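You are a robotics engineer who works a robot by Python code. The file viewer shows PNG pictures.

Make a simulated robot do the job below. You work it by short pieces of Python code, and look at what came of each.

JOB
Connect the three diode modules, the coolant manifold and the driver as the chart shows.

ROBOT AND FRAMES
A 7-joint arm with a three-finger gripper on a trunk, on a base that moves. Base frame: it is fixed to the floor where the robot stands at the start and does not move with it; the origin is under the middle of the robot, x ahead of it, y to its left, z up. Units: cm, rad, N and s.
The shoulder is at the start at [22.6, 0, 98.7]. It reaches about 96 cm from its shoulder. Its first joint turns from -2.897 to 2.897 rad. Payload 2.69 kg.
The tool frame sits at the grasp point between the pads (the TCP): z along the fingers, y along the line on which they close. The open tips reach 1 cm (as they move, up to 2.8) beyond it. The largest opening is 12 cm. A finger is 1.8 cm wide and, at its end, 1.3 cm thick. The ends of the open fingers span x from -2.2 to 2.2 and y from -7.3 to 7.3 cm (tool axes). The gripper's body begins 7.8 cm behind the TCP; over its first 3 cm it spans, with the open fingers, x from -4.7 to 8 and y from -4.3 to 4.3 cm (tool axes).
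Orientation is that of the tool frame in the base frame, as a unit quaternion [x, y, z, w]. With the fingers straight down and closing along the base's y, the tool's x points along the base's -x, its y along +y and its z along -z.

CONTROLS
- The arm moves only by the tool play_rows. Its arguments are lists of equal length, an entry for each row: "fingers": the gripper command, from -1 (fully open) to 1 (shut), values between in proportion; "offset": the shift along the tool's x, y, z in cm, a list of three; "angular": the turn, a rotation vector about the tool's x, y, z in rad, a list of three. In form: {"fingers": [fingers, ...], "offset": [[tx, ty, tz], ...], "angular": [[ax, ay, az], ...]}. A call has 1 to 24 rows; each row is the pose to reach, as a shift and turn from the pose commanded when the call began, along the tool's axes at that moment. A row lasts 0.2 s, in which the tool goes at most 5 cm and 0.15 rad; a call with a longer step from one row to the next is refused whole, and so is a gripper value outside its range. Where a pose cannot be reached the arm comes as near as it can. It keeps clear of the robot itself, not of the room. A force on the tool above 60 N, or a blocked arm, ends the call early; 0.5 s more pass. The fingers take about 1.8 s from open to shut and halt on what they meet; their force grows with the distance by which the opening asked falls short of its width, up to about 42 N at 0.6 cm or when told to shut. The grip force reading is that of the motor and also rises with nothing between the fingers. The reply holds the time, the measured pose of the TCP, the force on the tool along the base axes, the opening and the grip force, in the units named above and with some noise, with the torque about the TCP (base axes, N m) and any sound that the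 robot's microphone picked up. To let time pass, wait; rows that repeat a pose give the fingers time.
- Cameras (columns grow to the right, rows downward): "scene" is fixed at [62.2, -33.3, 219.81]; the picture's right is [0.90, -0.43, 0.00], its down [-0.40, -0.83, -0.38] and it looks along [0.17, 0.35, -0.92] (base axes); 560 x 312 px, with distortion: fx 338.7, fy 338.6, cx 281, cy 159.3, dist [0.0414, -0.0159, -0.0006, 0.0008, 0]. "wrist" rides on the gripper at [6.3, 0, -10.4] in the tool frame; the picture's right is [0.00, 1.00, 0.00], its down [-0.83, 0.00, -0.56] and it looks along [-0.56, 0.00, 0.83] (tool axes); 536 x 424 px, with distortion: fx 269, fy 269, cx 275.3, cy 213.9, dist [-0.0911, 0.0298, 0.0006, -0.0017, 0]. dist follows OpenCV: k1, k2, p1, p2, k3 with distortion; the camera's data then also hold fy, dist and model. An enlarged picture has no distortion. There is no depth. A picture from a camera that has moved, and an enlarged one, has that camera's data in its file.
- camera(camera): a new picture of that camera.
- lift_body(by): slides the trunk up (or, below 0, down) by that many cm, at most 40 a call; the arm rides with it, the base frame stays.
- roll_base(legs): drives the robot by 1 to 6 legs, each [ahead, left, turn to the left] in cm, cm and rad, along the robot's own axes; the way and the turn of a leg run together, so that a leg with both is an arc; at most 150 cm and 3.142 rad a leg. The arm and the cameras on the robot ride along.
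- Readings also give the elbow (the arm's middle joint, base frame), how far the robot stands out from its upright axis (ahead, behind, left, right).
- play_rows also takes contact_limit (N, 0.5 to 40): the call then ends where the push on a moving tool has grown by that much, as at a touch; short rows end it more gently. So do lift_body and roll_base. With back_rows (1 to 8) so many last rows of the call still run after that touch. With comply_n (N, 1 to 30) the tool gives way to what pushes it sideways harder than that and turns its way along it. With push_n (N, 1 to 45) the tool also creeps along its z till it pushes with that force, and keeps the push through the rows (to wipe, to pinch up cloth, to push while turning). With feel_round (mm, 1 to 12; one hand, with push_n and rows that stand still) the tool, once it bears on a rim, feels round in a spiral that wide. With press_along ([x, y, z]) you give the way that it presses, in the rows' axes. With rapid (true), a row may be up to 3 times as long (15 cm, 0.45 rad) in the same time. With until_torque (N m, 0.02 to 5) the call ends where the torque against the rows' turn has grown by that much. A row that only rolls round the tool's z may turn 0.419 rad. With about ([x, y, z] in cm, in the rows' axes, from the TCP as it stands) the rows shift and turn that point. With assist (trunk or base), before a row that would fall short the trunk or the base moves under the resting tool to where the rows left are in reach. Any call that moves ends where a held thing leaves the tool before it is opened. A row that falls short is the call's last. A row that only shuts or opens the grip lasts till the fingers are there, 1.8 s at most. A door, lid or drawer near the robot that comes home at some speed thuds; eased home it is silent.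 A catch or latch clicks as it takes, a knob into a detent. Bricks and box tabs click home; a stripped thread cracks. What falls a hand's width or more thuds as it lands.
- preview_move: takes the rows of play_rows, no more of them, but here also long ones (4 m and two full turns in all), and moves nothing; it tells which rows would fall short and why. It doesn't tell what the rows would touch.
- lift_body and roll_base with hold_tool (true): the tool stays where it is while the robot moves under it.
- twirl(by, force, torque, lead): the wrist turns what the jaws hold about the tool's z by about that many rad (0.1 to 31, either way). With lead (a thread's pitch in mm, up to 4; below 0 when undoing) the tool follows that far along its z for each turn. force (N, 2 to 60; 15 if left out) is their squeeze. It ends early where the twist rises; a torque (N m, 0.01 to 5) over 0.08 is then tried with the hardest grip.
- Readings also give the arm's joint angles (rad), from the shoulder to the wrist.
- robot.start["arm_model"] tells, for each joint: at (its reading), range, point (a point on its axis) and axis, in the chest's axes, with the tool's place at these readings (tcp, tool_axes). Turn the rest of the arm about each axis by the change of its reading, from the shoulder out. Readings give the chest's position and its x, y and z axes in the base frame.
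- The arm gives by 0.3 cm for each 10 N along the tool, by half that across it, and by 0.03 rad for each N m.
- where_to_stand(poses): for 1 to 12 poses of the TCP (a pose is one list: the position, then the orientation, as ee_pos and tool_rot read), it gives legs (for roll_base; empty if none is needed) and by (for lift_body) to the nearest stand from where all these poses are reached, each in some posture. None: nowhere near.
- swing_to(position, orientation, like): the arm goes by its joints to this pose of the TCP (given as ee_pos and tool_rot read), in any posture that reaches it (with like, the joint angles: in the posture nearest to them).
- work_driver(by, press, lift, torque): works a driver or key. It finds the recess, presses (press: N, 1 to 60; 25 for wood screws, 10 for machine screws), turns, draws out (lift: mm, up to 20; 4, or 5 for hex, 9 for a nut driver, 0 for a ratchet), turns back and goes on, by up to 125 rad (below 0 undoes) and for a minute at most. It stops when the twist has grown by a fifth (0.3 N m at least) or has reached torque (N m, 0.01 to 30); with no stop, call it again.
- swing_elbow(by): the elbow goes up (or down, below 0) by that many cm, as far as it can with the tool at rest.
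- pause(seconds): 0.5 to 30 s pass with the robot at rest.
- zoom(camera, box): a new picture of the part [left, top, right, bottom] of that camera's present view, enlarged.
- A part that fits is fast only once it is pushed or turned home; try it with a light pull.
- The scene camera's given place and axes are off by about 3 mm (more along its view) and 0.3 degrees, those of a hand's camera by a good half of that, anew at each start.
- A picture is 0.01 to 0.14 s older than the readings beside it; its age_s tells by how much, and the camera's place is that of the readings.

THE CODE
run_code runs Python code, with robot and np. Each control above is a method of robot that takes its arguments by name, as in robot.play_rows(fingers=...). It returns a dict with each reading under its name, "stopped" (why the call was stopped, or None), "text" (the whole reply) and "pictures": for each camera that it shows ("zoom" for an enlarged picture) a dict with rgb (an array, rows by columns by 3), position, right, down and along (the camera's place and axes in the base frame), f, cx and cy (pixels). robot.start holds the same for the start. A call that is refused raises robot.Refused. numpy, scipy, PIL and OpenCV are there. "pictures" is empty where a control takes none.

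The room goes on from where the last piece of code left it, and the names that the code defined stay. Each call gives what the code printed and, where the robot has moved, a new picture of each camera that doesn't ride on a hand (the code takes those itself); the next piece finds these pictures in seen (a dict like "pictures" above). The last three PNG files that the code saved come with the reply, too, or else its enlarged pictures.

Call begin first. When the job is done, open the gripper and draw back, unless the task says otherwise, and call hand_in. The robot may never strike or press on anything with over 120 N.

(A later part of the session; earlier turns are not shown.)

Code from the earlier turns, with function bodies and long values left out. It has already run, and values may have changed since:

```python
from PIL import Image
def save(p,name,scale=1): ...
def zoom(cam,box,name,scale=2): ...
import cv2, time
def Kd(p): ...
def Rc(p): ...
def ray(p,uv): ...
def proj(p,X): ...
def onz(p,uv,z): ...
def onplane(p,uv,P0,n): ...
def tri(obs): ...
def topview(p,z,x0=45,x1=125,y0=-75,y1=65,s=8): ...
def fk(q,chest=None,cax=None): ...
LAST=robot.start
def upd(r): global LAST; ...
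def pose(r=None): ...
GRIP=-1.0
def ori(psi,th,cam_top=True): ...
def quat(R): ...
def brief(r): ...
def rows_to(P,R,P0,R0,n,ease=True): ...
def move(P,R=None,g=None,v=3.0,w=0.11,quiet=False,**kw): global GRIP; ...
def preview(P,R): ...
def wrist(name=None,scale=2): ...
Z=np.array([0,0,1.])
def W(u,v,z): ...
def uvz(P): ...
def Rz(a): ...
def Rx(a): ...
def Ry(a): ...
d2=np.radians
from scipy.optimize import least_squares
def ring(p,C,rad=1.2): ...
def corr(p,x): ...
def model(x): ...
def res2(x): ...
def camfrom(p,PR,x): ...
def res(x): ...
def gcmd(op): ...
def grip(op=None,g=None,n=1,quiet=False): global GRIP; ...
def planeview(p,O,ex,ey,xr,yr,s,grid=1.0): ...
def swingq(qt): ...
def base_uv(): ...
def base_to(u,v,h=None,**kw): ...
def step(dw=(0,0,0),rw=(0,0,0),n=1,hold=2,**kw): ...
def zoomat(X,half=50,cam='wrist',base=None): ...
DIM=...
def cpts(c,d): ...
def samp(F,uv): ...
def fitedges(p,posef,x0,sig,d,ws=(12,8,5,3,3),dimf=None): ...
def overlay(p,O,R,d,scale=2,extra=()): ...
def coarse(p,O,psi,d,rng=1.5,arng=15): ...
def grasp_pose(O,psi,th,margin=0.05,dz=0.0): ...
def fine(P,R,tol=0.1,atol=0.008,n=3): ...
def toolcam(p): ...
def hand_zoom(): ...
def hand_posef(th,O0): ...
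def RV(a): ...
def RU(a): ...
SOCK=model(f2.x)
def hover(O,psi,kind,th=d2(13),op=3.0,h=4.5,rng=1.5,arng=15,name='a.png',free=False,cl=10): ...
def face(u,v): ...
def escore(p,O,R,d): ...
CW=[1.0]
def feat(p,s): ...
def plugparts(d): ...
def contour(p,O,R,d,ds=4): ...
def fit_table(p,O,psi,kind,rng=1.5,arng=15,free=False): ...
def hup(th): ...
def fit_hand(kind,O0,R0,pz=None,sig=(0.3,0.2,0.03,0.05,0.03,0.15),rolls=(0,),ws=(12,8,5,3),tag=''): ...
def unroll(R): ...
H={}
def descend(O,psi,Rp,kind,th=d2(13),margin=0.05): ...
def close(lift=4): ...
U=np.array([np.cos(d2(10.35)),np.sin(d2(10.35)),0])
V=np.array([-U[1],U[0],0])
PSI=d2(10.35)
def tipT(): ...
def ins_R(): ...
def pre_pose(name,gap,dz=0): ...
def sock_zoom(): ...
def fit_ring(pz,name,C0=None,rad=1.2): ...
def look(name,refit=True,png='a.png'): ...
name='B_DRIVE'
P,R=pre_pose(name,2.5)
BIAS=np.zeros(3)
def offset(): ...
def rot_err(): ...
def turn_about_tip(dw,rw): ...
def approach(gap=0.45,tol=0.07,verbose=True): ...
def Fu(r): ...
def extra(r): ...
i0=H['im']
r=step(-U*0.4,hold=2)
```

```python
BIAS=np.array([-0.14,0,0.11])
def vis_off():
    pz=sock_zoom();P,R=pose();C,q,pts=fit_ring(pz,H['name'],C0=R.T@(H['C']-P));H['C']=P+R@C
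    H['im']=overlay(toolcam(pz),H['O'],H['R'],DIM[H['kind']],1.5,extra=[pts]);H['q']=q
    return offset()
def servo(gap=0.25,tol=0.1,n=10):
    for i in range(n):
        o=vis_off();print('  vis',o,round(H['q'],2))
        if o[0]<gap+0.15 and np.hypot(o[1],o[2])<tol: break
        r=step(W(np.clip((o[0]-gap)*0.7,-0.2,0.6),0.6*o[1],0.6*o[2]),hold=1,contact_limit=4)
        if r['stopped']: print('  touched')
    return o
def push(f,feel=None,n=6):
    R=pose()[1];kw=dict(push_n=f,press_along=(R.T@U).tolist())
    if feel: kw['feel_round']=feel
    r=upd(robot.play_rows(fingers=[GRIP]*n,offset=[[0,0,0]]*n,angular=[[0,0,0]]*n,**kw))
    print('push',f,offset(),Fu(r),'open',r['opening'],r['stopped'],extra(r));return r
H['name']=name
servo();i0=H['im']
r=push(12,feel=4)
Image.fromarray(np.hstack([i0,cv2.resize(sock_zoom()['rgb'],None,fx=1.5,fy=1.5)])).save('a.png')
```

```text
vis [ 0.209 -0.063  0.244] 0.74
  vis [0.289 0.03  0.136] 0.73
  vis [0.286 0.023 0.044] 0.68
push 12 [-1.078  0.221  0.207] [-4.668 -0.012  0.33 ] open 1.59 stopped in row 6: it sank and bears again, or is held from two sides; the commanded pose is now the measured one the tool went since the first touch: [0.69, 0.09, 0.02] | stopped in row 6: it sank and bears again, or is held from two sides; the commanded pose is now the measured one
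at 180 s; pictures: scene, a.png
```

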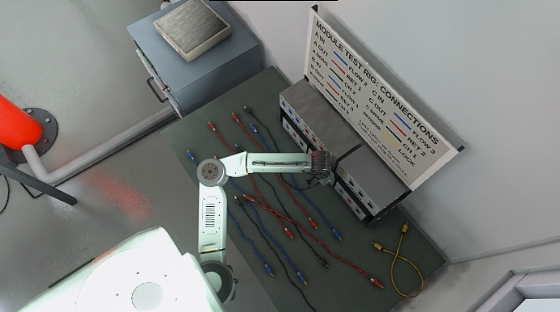

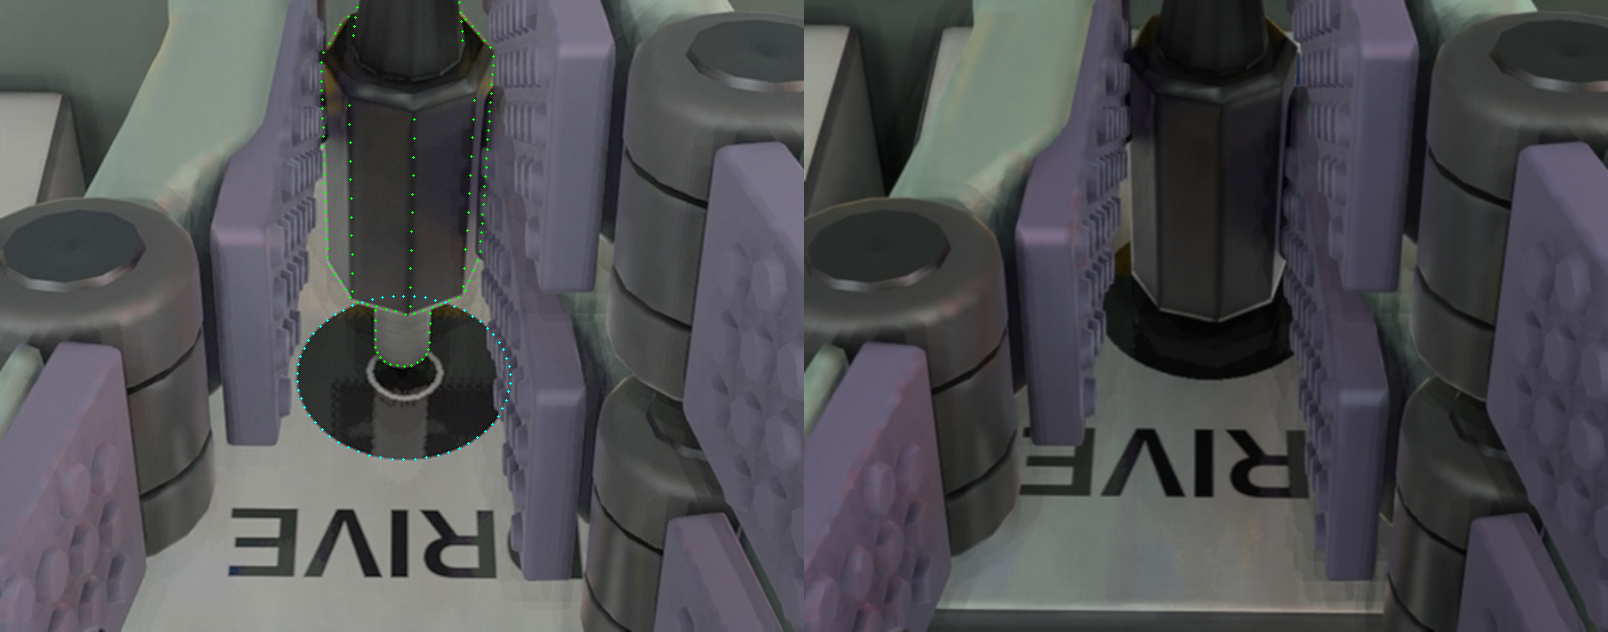

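```python
def snap(): 
    im=cv2.resize(sock_zoom()['rgb'],None,fx=1.5,fy=1.5,interpolation=cv2.INTER_CUBIC);return (255*(im/255.)**0.7).astype(np.uint8)
r=push(14,n=6);i0=snap()
if 'click' not in r['text']: r=push(20,n=6)
print(r['text'])
Image.fromarray(np.hstack([i0,snap()])).save('a.png')
```

```text
push 14 [-1.466  0.142  0.058] [-8.54  -0.616 -0.52 ] open 1.59 None heard: snap
push 20 [-1.476  0.196  0.026] [-17.662   0.196  -1.94 ] open 1.52 None 
clock: 182.7
ee_pos: [97.16, -0.09, 92.52]
tool_rot: [-0.096, 0.991, 0.008, 0.088]
contact_force: [-15.1, -3.3, -3.3]
mean force: [-17.41, -2.98, -1.94]
wrist_torque: [-0.03, 0.37, -0.1]
opening: 1.52
gripper_force: 41.7
joint angles: [-1.1, 1.805, 1.47, 1.716, -1.712, -1.494, -0.66]
elbow: [59.8, 12.43, 112.47]
joints allow a turn about the tool's z of: [3.665, -2.443]
trunk travel left (down, up): [-61.5, -0.1]
robot x, y, heading: [23.55, -23.47, 0.163]
stands out: [79.6, 30.6, 36.7, 30.6]
chest position: [35.94, -21.59, 103.73]
chest axes: [[0.9861, 0.1663, 0.0011], [-0.1663, 0.9861, 0.0], [-0.0011, -0.0002, 1.0]]
at 183 s; pictures: scene, a.png
```

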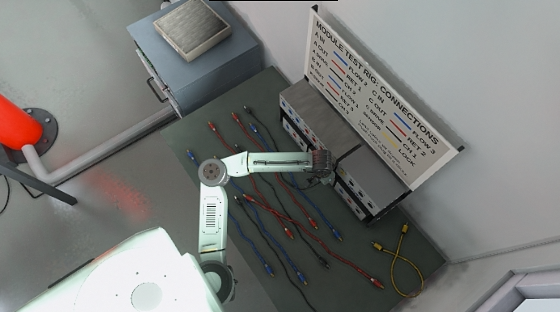

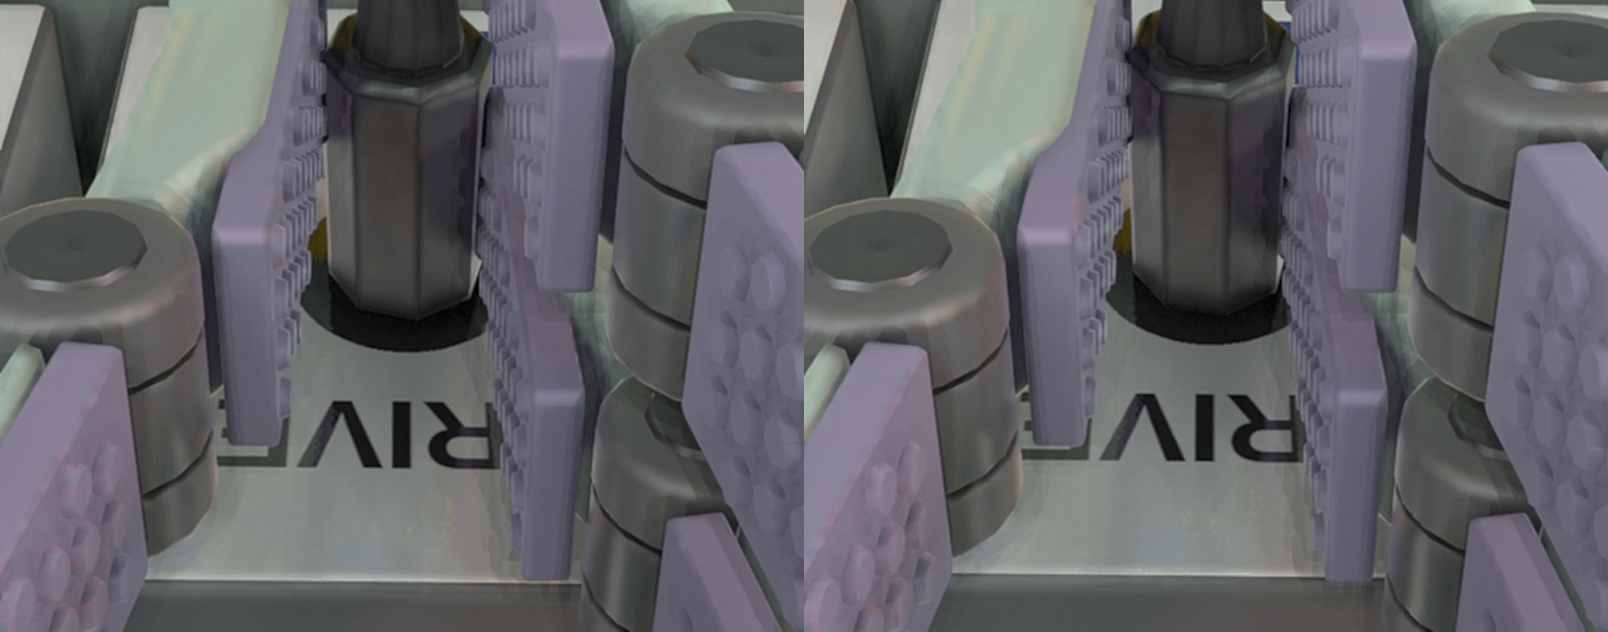

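```python
def unload():
    for i in range(6):
        f=Fu(LAST)
        if f[0]>-4 and abs(f[1])<4 and abs(f[2])<4: break
        r=step(W(*np.clip(f*0.008,-0.12,0.12)),hold=2)
    print('unloaded',Fu(LAST))
def release(up=6):
    unload();grip(2.8,n=2,quiet=True);r=LAST;print('open',r['opening'],extra(r))
    R=pose()[1];r=step(-R[:,2]*3-U*0.6,n=4,hold=0,contact_limit=6)
    if r['stopped']: print('STOP',r['stopped']);return
    r=step(-U*2+Z*(up-3),n=3,hold=1,contact_limit=6);print(extra(r))
def seated(name,kind):
    p=wrist();pz=camfrom(zoomat(SOCK[name]-U*1,45,base=p),pose(),np.zeros(6));return p,pz
def rigshot(name='b.png',box=[150,70,450,312]):
    return zoom('scene',box,name,2.5)
release()
p,pz=seated(name,'black')
Image.fromarray(np.hstack([cv2.resize(x['rgb'],(804,636),interpolation=cv2.INTER_CUBIC) for x in (p,pz)])).save('a.png')
move(W(80,-40,106),ori(PSI-d2(30),d2(13),False),quiet=True)
zs=rigshot()
```

```text
unloaded [-2.1   -0.979 -2.28 ]
open 2.78
at 194 s; pictures: scene, a.png, b.png
```

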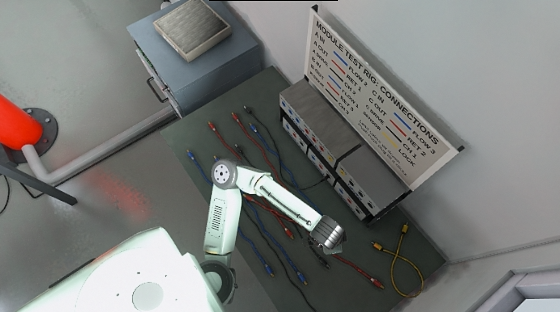

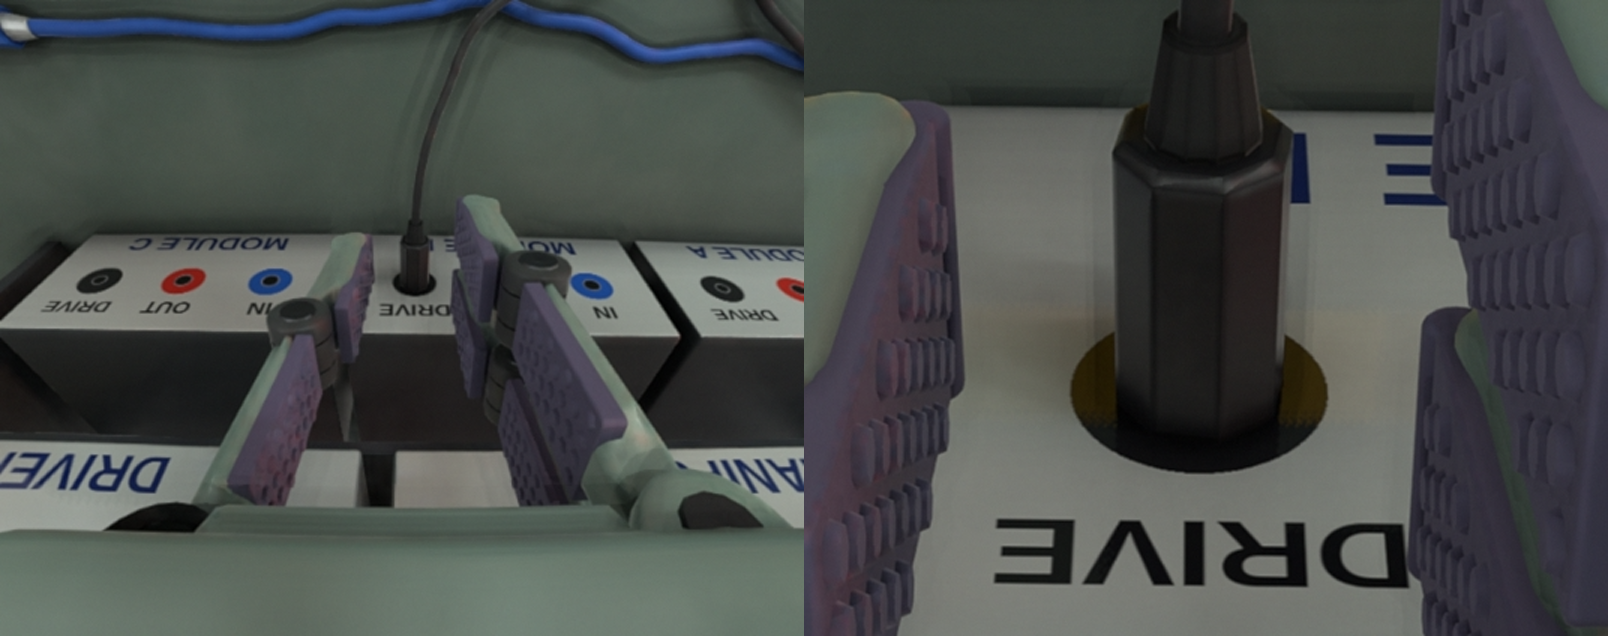

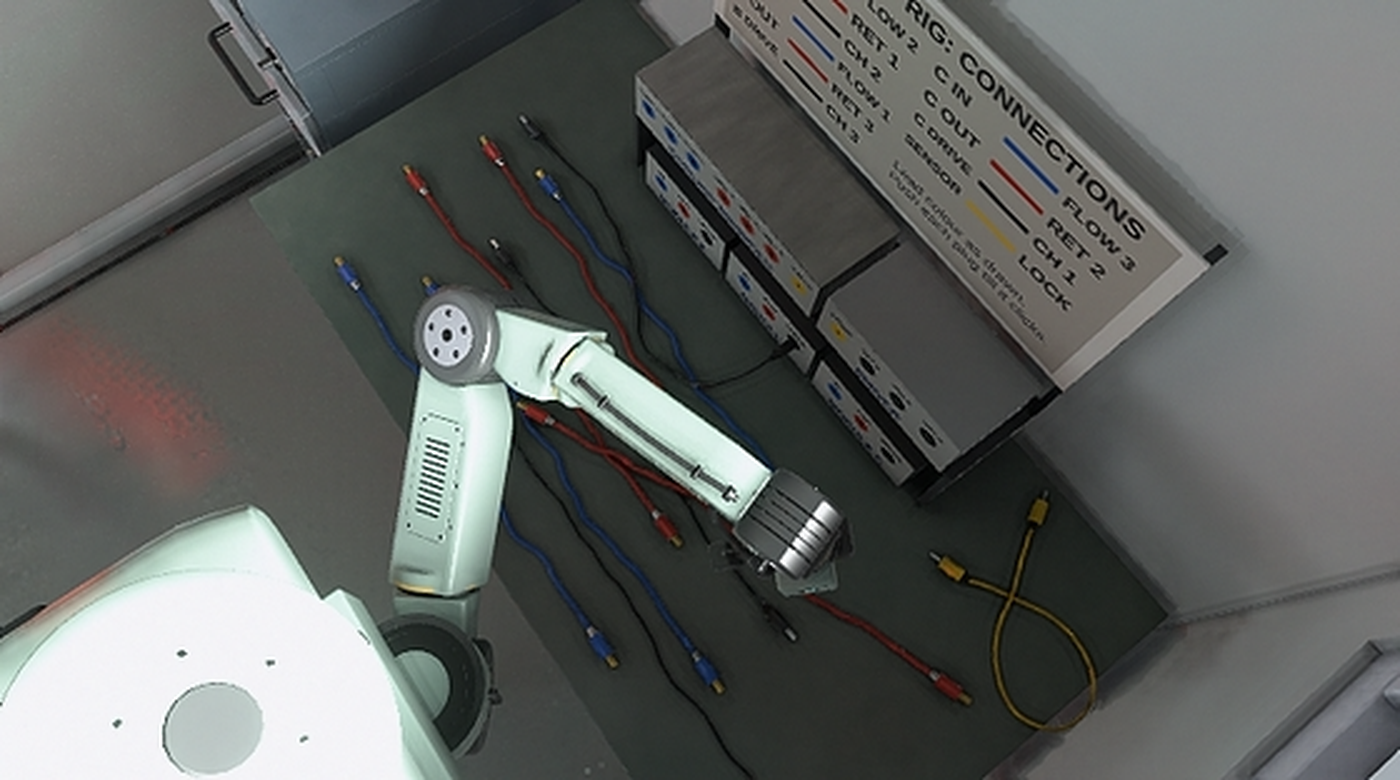

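```python
DIM['red'].update(f0=0.5,f1=0.38);DIM['blue'].update(f0=0.5,f1=0.38)
def goto_above(O,psi,th=d2(13),h=11,op=3.0,via=None):
    Pg,Rg=grasp_pose(O,psi,th);P,R=pose()
    t=preview(Pg,Rg)
    if 'every row' not in t: print(t);raise RuntimeError('reach')
    r=move(Pg+Z*h,Rg,g=gcmd(op),quiet=True)
    if r['stopped']: raise RuntimeError('stopped')
    print('above: q',r['joint angles'],'elbow',uvz(r['elbow']))
def pick(u,v,yaw,kind,th=13,op=3.0,rng=1.5,arng=15,margin=0.05,go=True,lift=5):
    th=d2(th);O=face(u,v);psi=PSI+d2(yaw)
    if go: goto_above(O,psi,th,op=op)
    O1,psi1,Rp=hover(O,psi,kind,th,op,rng=rng,arng=arng,name='b.png')
    if np.linalg.norm(O1-O)>0.9 or abs((psi1-psi+np.pi)%(2*np.pi)-np.pi)>0.12:
        O1,psi1,Rp=hover(O1,psi1,kind,th,op,rng=0.8,arng=6,name='b.png')
    H['pick']=(O1,psi1,Rp,kind,th,margin)
    im=descend(*H['pick']);Image.fromarray(im).save('a.png')
pick(87.2,-38.8,-90,'blue')
close(5)
```

```text
above: q [-0.841, 1.646, 1.14, 1.829, -1.883, -1.766, 0.483] elbow [ 68.349  -3.466 107.26 ]
blue face [ 87.277 -38.191  86.2  ] yaw(rel) -90.3 pitch -0.1 roll 19.6 q 0.87 s 0.376
touch True [-0.142  0.055  0.047]
hand open: face [-2.327  0.059  2.806] tip [-3.781  0.056  3.13 ] lean 12.6 yaw -0.1 ahead 2.88 up -2.23 q 0.89 s 0.37
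opening 0.01 35.6
opening 0.01 None stopped in row 3: the held thing left the tool; the commanded pose is now the measured one
hand shut: face [-2.403 -0.09   2.821] tip [-3.85  -0.213  3.154] lean 13.0 yaw -4.8 ahead 2.97 up -2.21 q 0.29 s 0.164
at 207 s; pictures: scene, b.png, a.png
```

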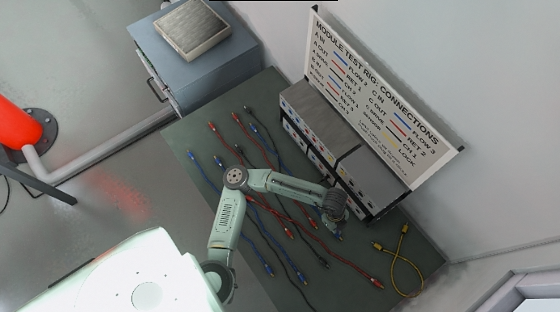

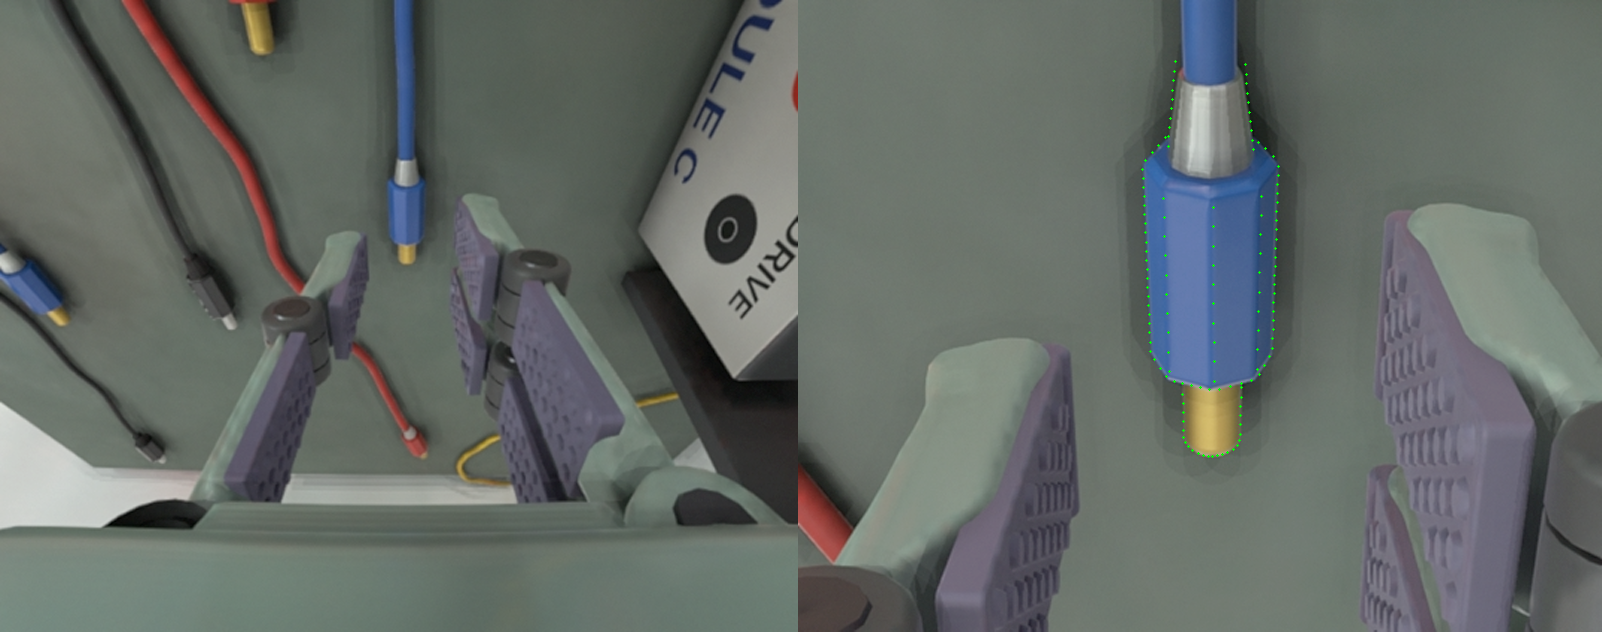

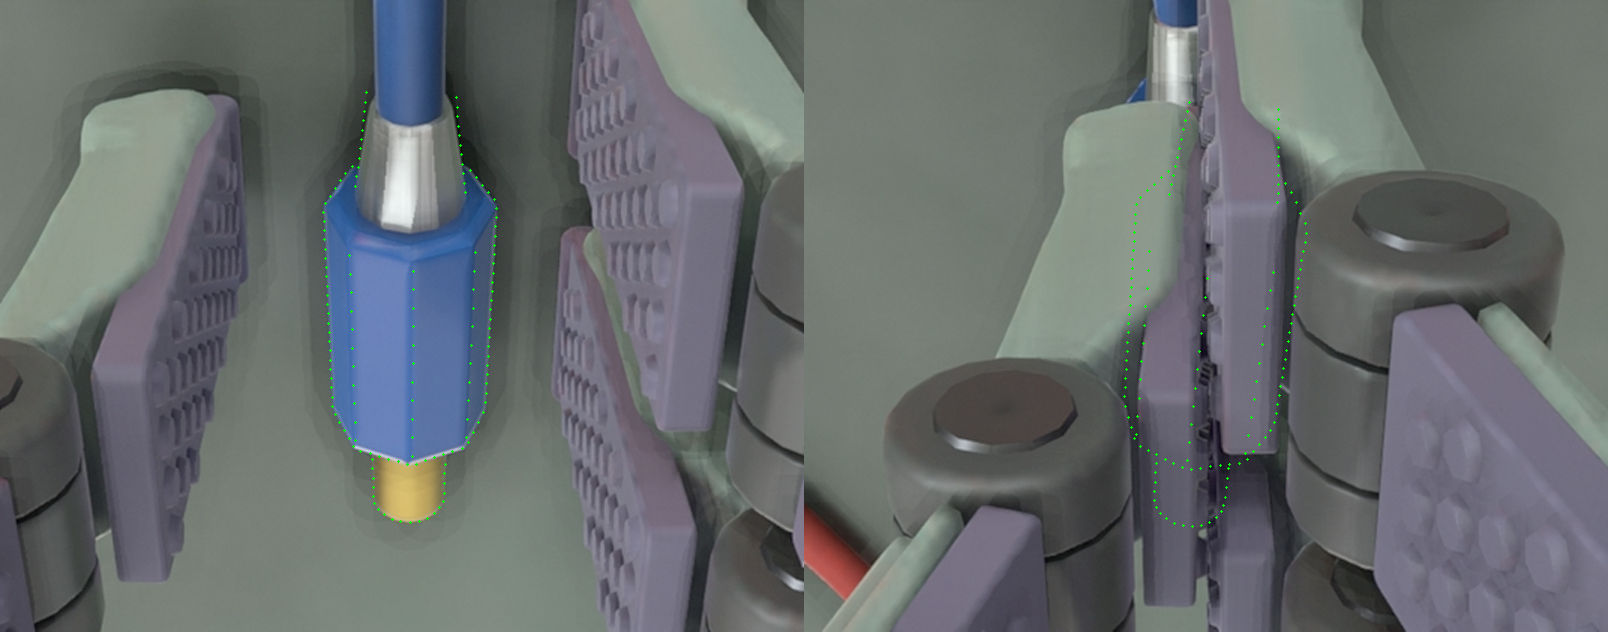

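```python
print(LAST['text']);O1,psi1,Rp,kind,th,margin=H['pick'];Pg,Rg=grasp_pose(O1,psi1,th);print(uvz(pose()[0]-Pg))
step((0,0,2),n=2)
O2,psi2,Rp2=hover(O1,psi1,'blue',name='b.png')
```

```text
clock: 206.6
ee_pos: [92.37, -19.2, 90.05]
tool_rot: [0.638, 0.762, -0.072, 0.085]
contact_force: [-0.2, -0.6, 0.3]
wrist_torque: [-0.04, -0.04, -0.01]
opening: 0.01
gripper_force: 34.4
joint angles: [-0.897, 1.506, 1.286, 1.932, -1.723, -1.667, 0.51]
elbow: [66.61, 9.77, 102.13]
joints allow a turn about the tool's z of: [2.443, -3.665]
trunk travel left (down, up): [-61.5, -0.2]
robot x, y, heading: [23.56, -23.47, 0.163]
stands out: [73.4, 30.6, 33.3, 30.6]
chest position: [35.89, -21.65, 103.92]
chest axes: [[0.9861, 0.1663, 0.0001], [-0.1663, 0.9861, 0.0], [-0.0001, 0.0, 1.0]]
stopped in row 3: the held thing left the tool; the commanded pose is now the measured one
[ 0.128 -0.025  1.767]
blue face [ 87.415 -38.358  86.204] yaw(rel) -85.5 pitch -0.2 roll 19.2 q 0.88 s 0.378
at 210 s; pictures: scene, b.png
```

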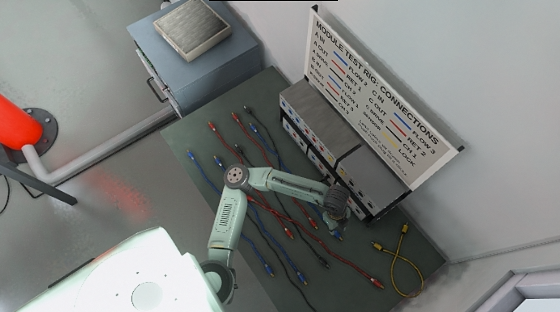

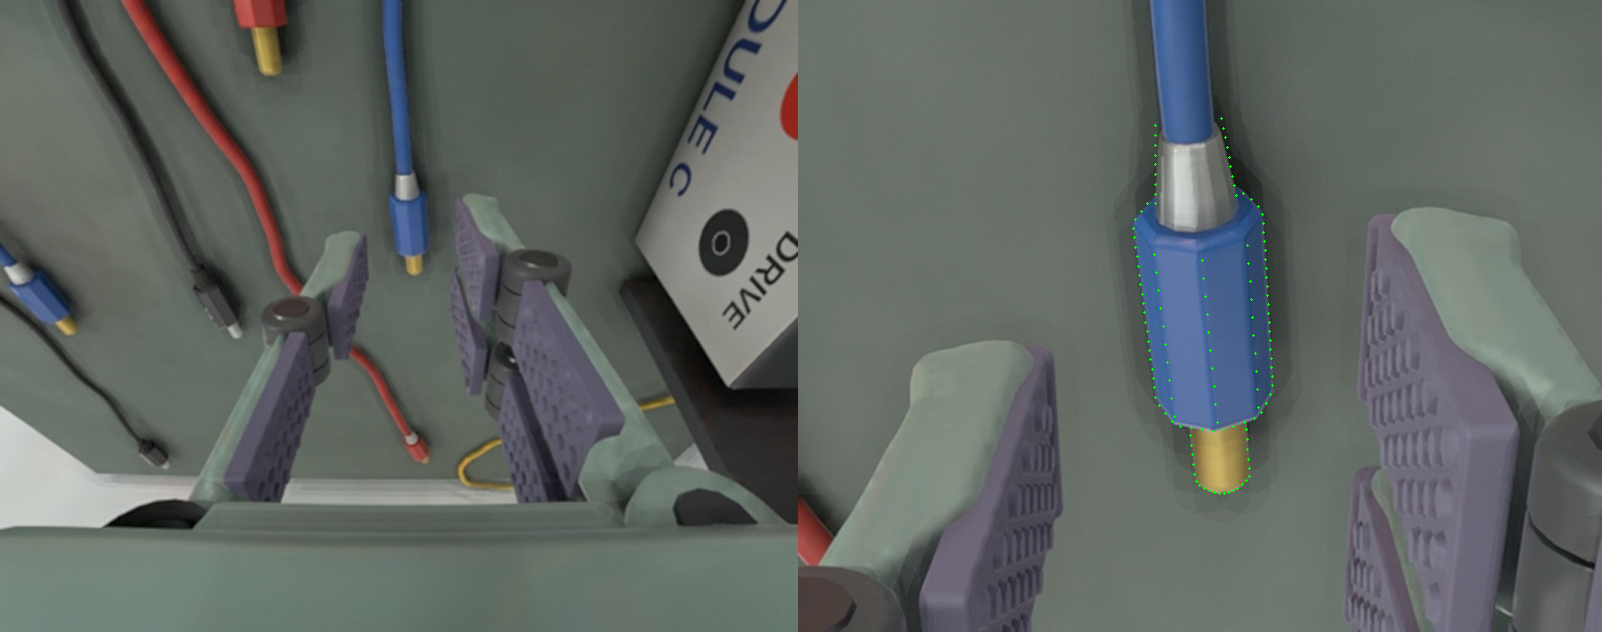

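```python
def preload(f=6):
    for i in range(8):
        r=step((0,0,-0.08),hold=3)
        if r['mean force'][2]>f: break
    print('preload',r['mean force'],i+1,'z',r['ee_pos'][2])
th=d2(11)
H['pick']=(O2,psi2,Rp2,'blue',th,0.0)
grip(2.4,quiet=True)
im=descend(*H['pick'])
preload(6)
for op in (1.9,1.5,1.15):
    r=grip(op,n=3,quiet=True);print(op,r['opening'],r['gripper_force'],r['ee_pos'],r['mean force'])
Image.fromarray(np.hstack([im,cv2.resize(hand_zoom()['rgb'],None,fx=1.5,fy=1.5)])).save('a.png')
```

```text
touch True [ 0.034  0.033 -0.016]
hand open: face [-2.195  0.017  2.521] tip [-3.659  0.014  2.795] lean 10.6 yaw -0.1 ahead 2.62 up -2.07 q 0.88 s 0.368
preload [-0.07, -2.99, 6.33] 3 z 88.12
1.9 1.93 1.1 [92.35, -19.28, 88.1] [1.8, -1.45, 6.1]
1.5 1.62 3.5 [92.18, -19.14, 88.09] [2.07, -0.45, 4.86]
1.15 1.62 22.2 [92.13, -19.15, 88.08] [2.68, 0.19, 4.66]
at 220 s; pictures: scene, a.png
```

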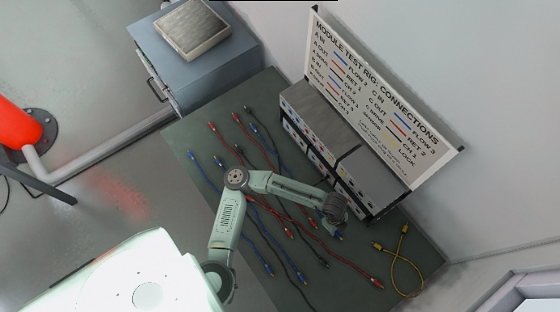

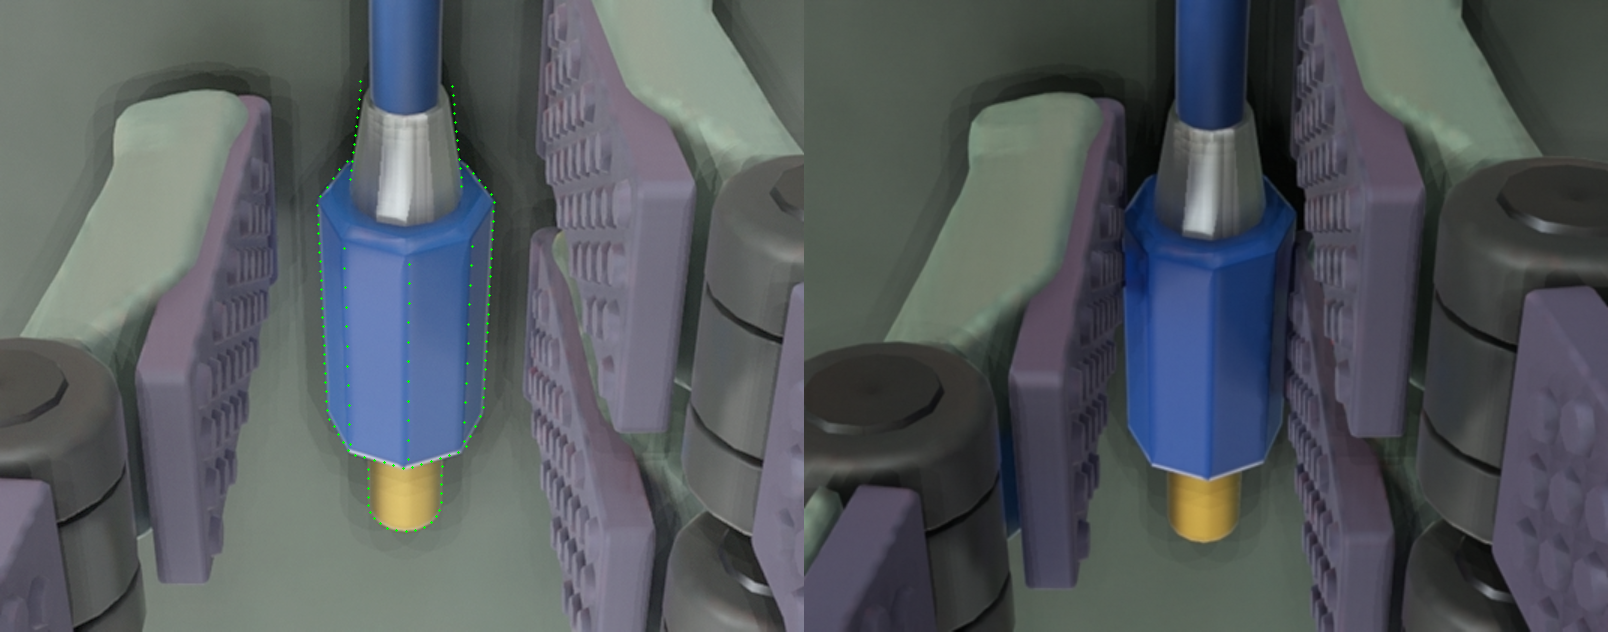

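```python
H['im0']=im
def lift_fit(lift=5):
    r=step((0,0,lift),n=max(2,int(lift)),hold=2);print('lifted: opening',r['opening'],r['gripper_force'],r.get('mean force'),r['stopped'])
    if r['opening']<1.3: raise RuntimeError('lost')
    R0,roll=unroll(H['R'])
    O1,R1,im=fit_hand(H['kind'],H['O']*[1,0,1],R0,sig=(0.3,0.2,0.05,0.05,0.03,0.15),rolls=(roll,roll+11,roll-11,roll+22),ws=(16,10,6,4,3),tag='shut')
    H.update(O=O1,R=R1)
    Image.fromarray(np.hstack([H['im0'],im])).save('a.png')
for op in (0.8,):
    r=grip(op,n=3,quiet=True);print(op,r['opening'],r['gripper_force'],r['ee_pos'],r['mean force'])
lift_fit()
```

```text
0.8 1.62 41.5 [92.14, -19.14, 88.08] [0.92, -0.45, 4.52]
lifted: opening 1.62 41.9 [-0.24, 0.04, 0.08] None
hand shut: face [-2.394 -0.029  2.584] tip [-3.86  -0.056  2.846] lean 10.1 yaw -1.1 ahead 2.81 up -2.12 q 0.75 s 0.361
at 223 s; pictures: scene, a.png
```

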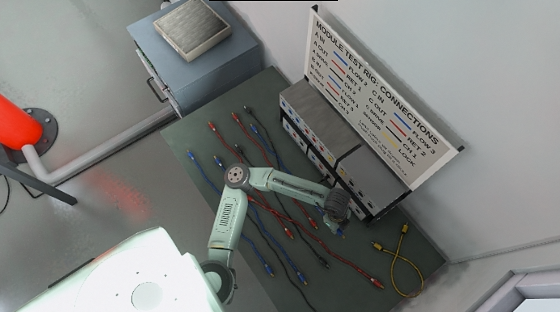

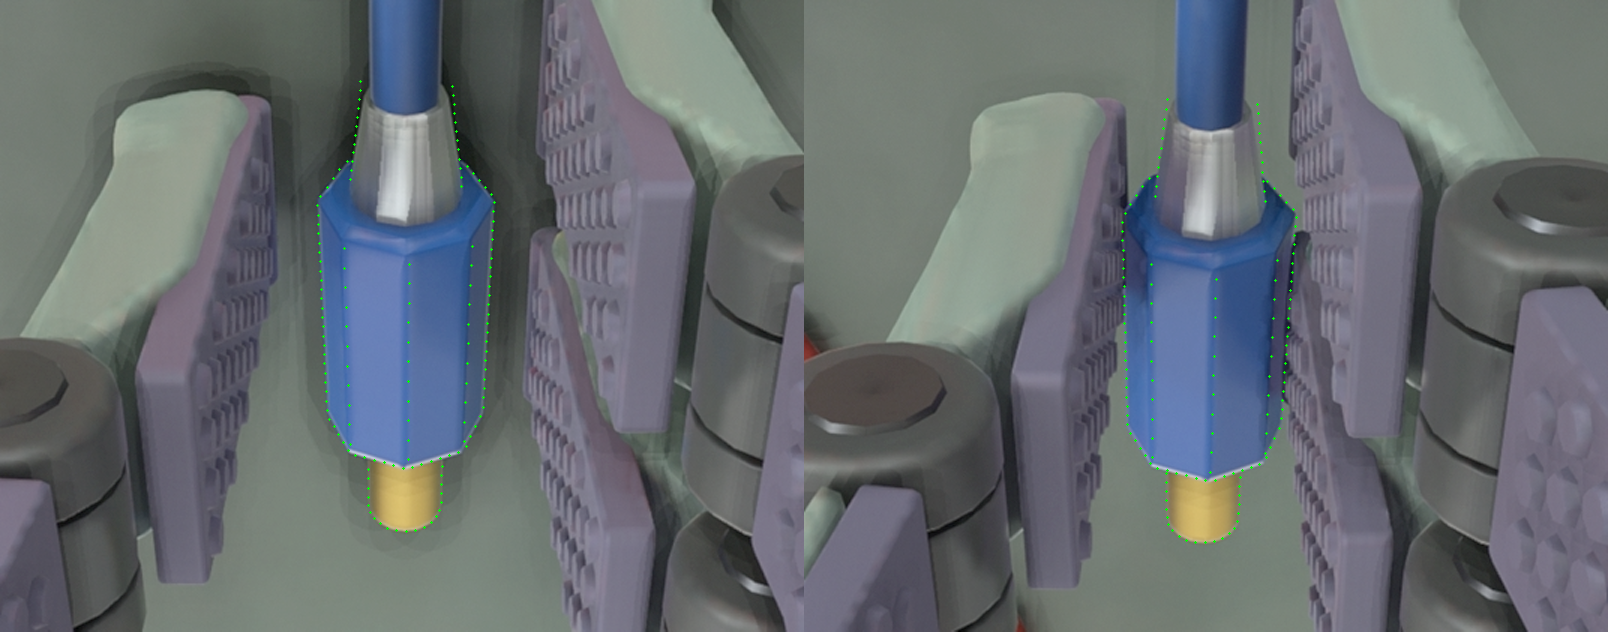

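```python
def ins_R(tilt=None):
    R0,_=unroll(H['R']);R=np.array([U,V,Z]).T@R0.T
    lean=np.arctan2(R0[2,0],-R0[0,0]);t=H.get('tilt')
    if t is not None and d2(t)>lean: R=RV(-(d2(t)-lean))@R
    return R
def align(name,tilt=None,gap0=7,dz=3):
    H['name']=name;H['tilt']=tilt
    P,R=pre_pose(name,gap0,dz);t=preview(*pre_pose(name,-1.5))
    if 'every row' not in t: print(t);raise RuntimeError('reach')
    r=move(P,R,v=2,w=0.09,contact_limit=6,quiet=True)
    if r['stopped']: raise RuntimeError('stopped')
    P,R=pre_pose(name,2.5);r=move(P,R,v=1,contact_limit=4,quiet=True);fine(P,R,tol=0.25)
    if r['stopped']: raise RuntimeError('stopped')
    print('q',LAST['joint angles'],'elbow',uvz(LAST['elbow']),'open',LAST['opening'])
    look(name,png=None);i0=H['im'];w=wrist()
    servo(n=12)
    Image.fromarray(np.hstack([i0,H['im']])).save('a.png');save(w,'b.png',1.3)
P,R=pose();move(P+Z*3,R,quiet=True)
align('C_IN',11.8)
```

```text
q [-1.044, 1.677, 1.344, 1.937, -1.585, -1.623, -0.932] elbow [ 63.033   0.819 108.48 ] open 1.62
hand now: face [-2.393 -0.049  2.588] tip [-3.858 -0.085  2.858] lean 10.4 yaw -1.4 ahead 2.82 up -2.11 q 0.66 s 0.352
C_IN hole-tip (u,v,z) [ 2.668 -0.212 -0.083] ring q 1.0 ring-map [-0.034 -0.169 -0.128] axis [ 1.    -0.01   0.024]
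  vis [ 2.528 -0.212  0.027] 1.0
  vis [ 1.912  0.004 -0.044] 1.0
  vis [ 1.217 -0.073  0.044] 0.88
  vis [ 0.681  0.055 -0.02 ] 0.81
  vis [ 0.351 -0.027  0.094] 0.79
at 235 s; pictures: scene, a.png, b.png
```

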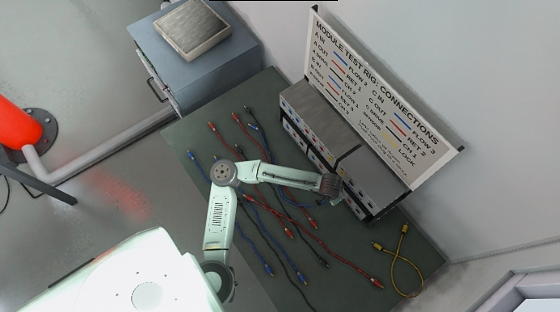

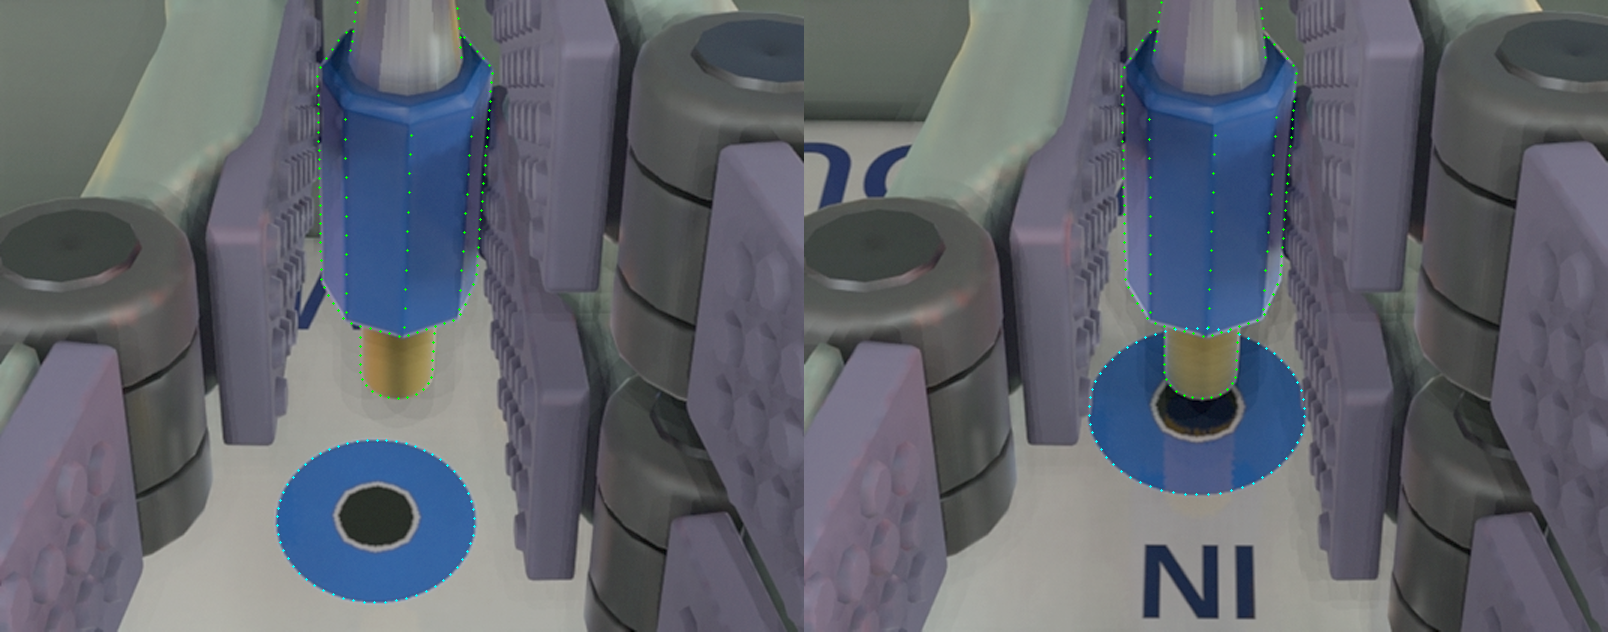

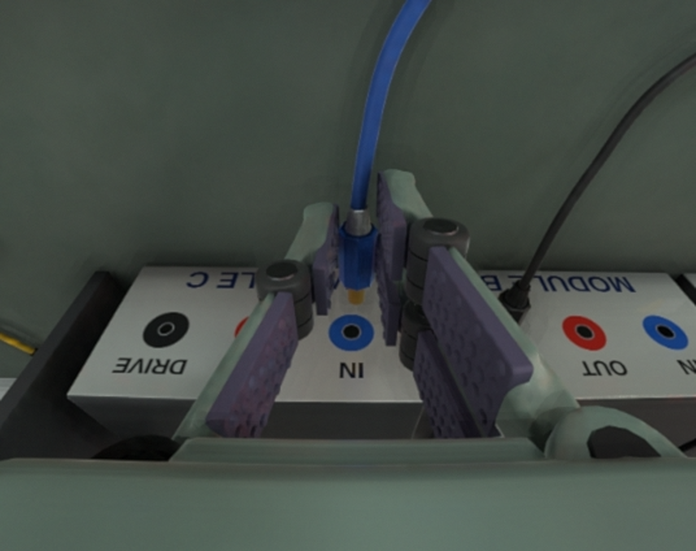

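```python
def seat(fs=(14,17,20)):
    r=push(12,feel=4);ims=[snap()];ok='heard' in r['text'] and 'snap' in r['text']
    if not ok and offset()[0]>-0.35:
        Image.fromarray(np.hstack(ims)).save('a.png');print('NOT IN');return False
    for f in fs:
        if ok: break
        r=push(f,n=6);ok='heard' in r['text'] and 'snap' in r['text']
    print('torque',uvz(r['wrist_torque']))
    if ok and Fu(r)[0]>-6: r=push(10,n=4)
    ims.append(snap());Image.fromarray(np.hstack(ims)).save('a.png');print('SNAP' if ok else 'NO SNAP');return ok
ok=seat()
```

```text
push 12 [-0.949 -0.03  -0.094] [-5.117 -0.356  0.74 ] open 1.62 stopped in row 6: it sank and bears again, or is held from two sides; the commanded pose is now the measured one the tool went since the first touch: [0.91, 0.19, 0.07] | stopped in row 6: it sank and bears again, or is held from two sides; the commanded pose is now the measured one
push 14 [-1.015  0.021  0.021] [-11.032   0.764  -2.44 ] open 1.62 None 
push 17 [-1.217 -0.097 -0.033] [-13.656   1.203  -2.   ] open 1.62 None heard: snap
torque [0.012 0.343 0.   ]
SNAP
at 242 s; pictures: scene, a.png
```

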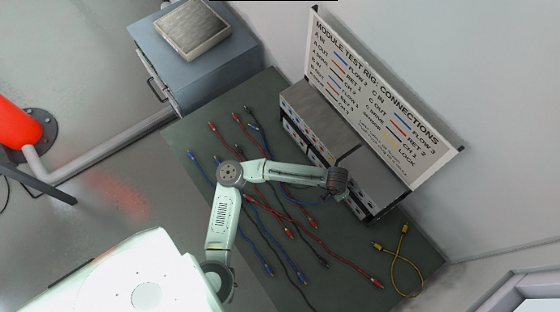

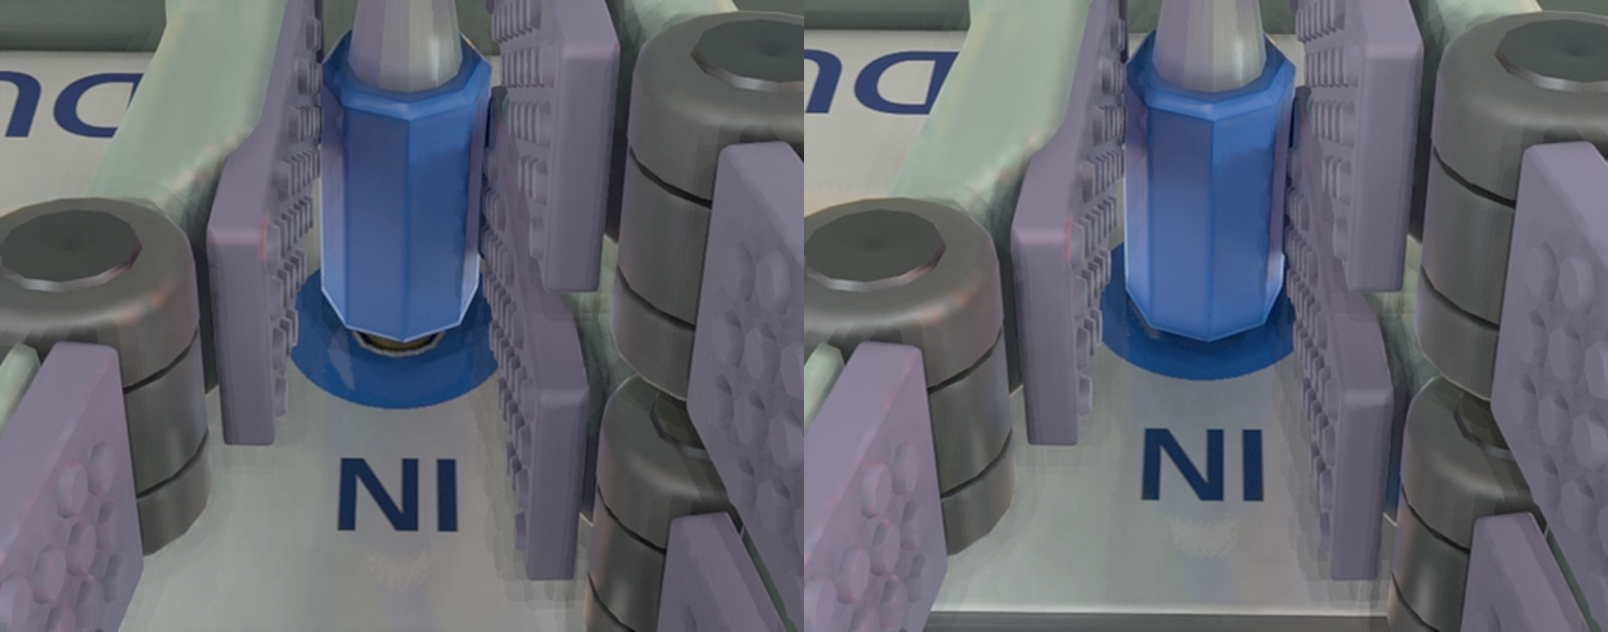

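```python
def gapcheck(name,kind,png=None,roll=None):
    p=wrist();pzw=zoomat(SOCK[name]-U*1.2,48,base=p);P,R=pose();c=toolcam(pzw)
    C,q,pts=fit_ring(pzw,name,C0=R.T@(H.get('Cs',{}).get(name,SOCK[name])-P))
    R0=R.T@np.array([U,V,Z]).T;d=DIM[kind];CW[0]=2.0 if kind=='black' else 1.0;best=None
    d=dict(d,L=0.05,ch=0.01)
    for r0 in (0,11,22,-11):
        pf=lambda x:(C+R0@x[:3],R0@Rz(x[3])@Ry(x[4])@Rx(x[5]+d2(r0)))
        x,qq=fitedges(c,pf,np.zeros(6),[0.3,0.02,0.01,0.01,0.005,0.1],d,ws=(14,8,5,3));s=escore(c,*pf(x),d)
        if best is None or s>best[0]: best=(s,qq,x,pf(x))
    s,qq,x,(O,Rr)=best;print(name,'gap',round(-x[0],2),'ring q',round(q,2),'plug q',round(qq,2))
    im=overlay(c,O,Rr,d,1.5,extra=[pts]);b=cv2.resize(p['rgb'],(int(536*im.shape[0]/424),im.shape[0]),interpolation=cv2.INTER_CUBIC)
    if png: Image.fromarray(np.hstack([b,im])).save(png)
    return -x[0]
r=push(20,n=5);i0=snap()
release()
gapcheck('C_IN','blue','a.png')
Image.fromarray(i0).save('c.png')
move(W(80,-45,106),ori(PSI-d2(30),d2(13),False),quiet=True)
zs=rigshot()
```

```text
push 20 [-1.352  0.    -0.006] [-17.117   1.235  -3.88 ] open 1.62 None 
unloaded [-2.839  0.651  0.4  ]
open 2.84 

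C_IN gap 0.06 ring q 0.75 plug q 0.65
at 253 s; pictures: scene, a.png, c.png, b.png
```

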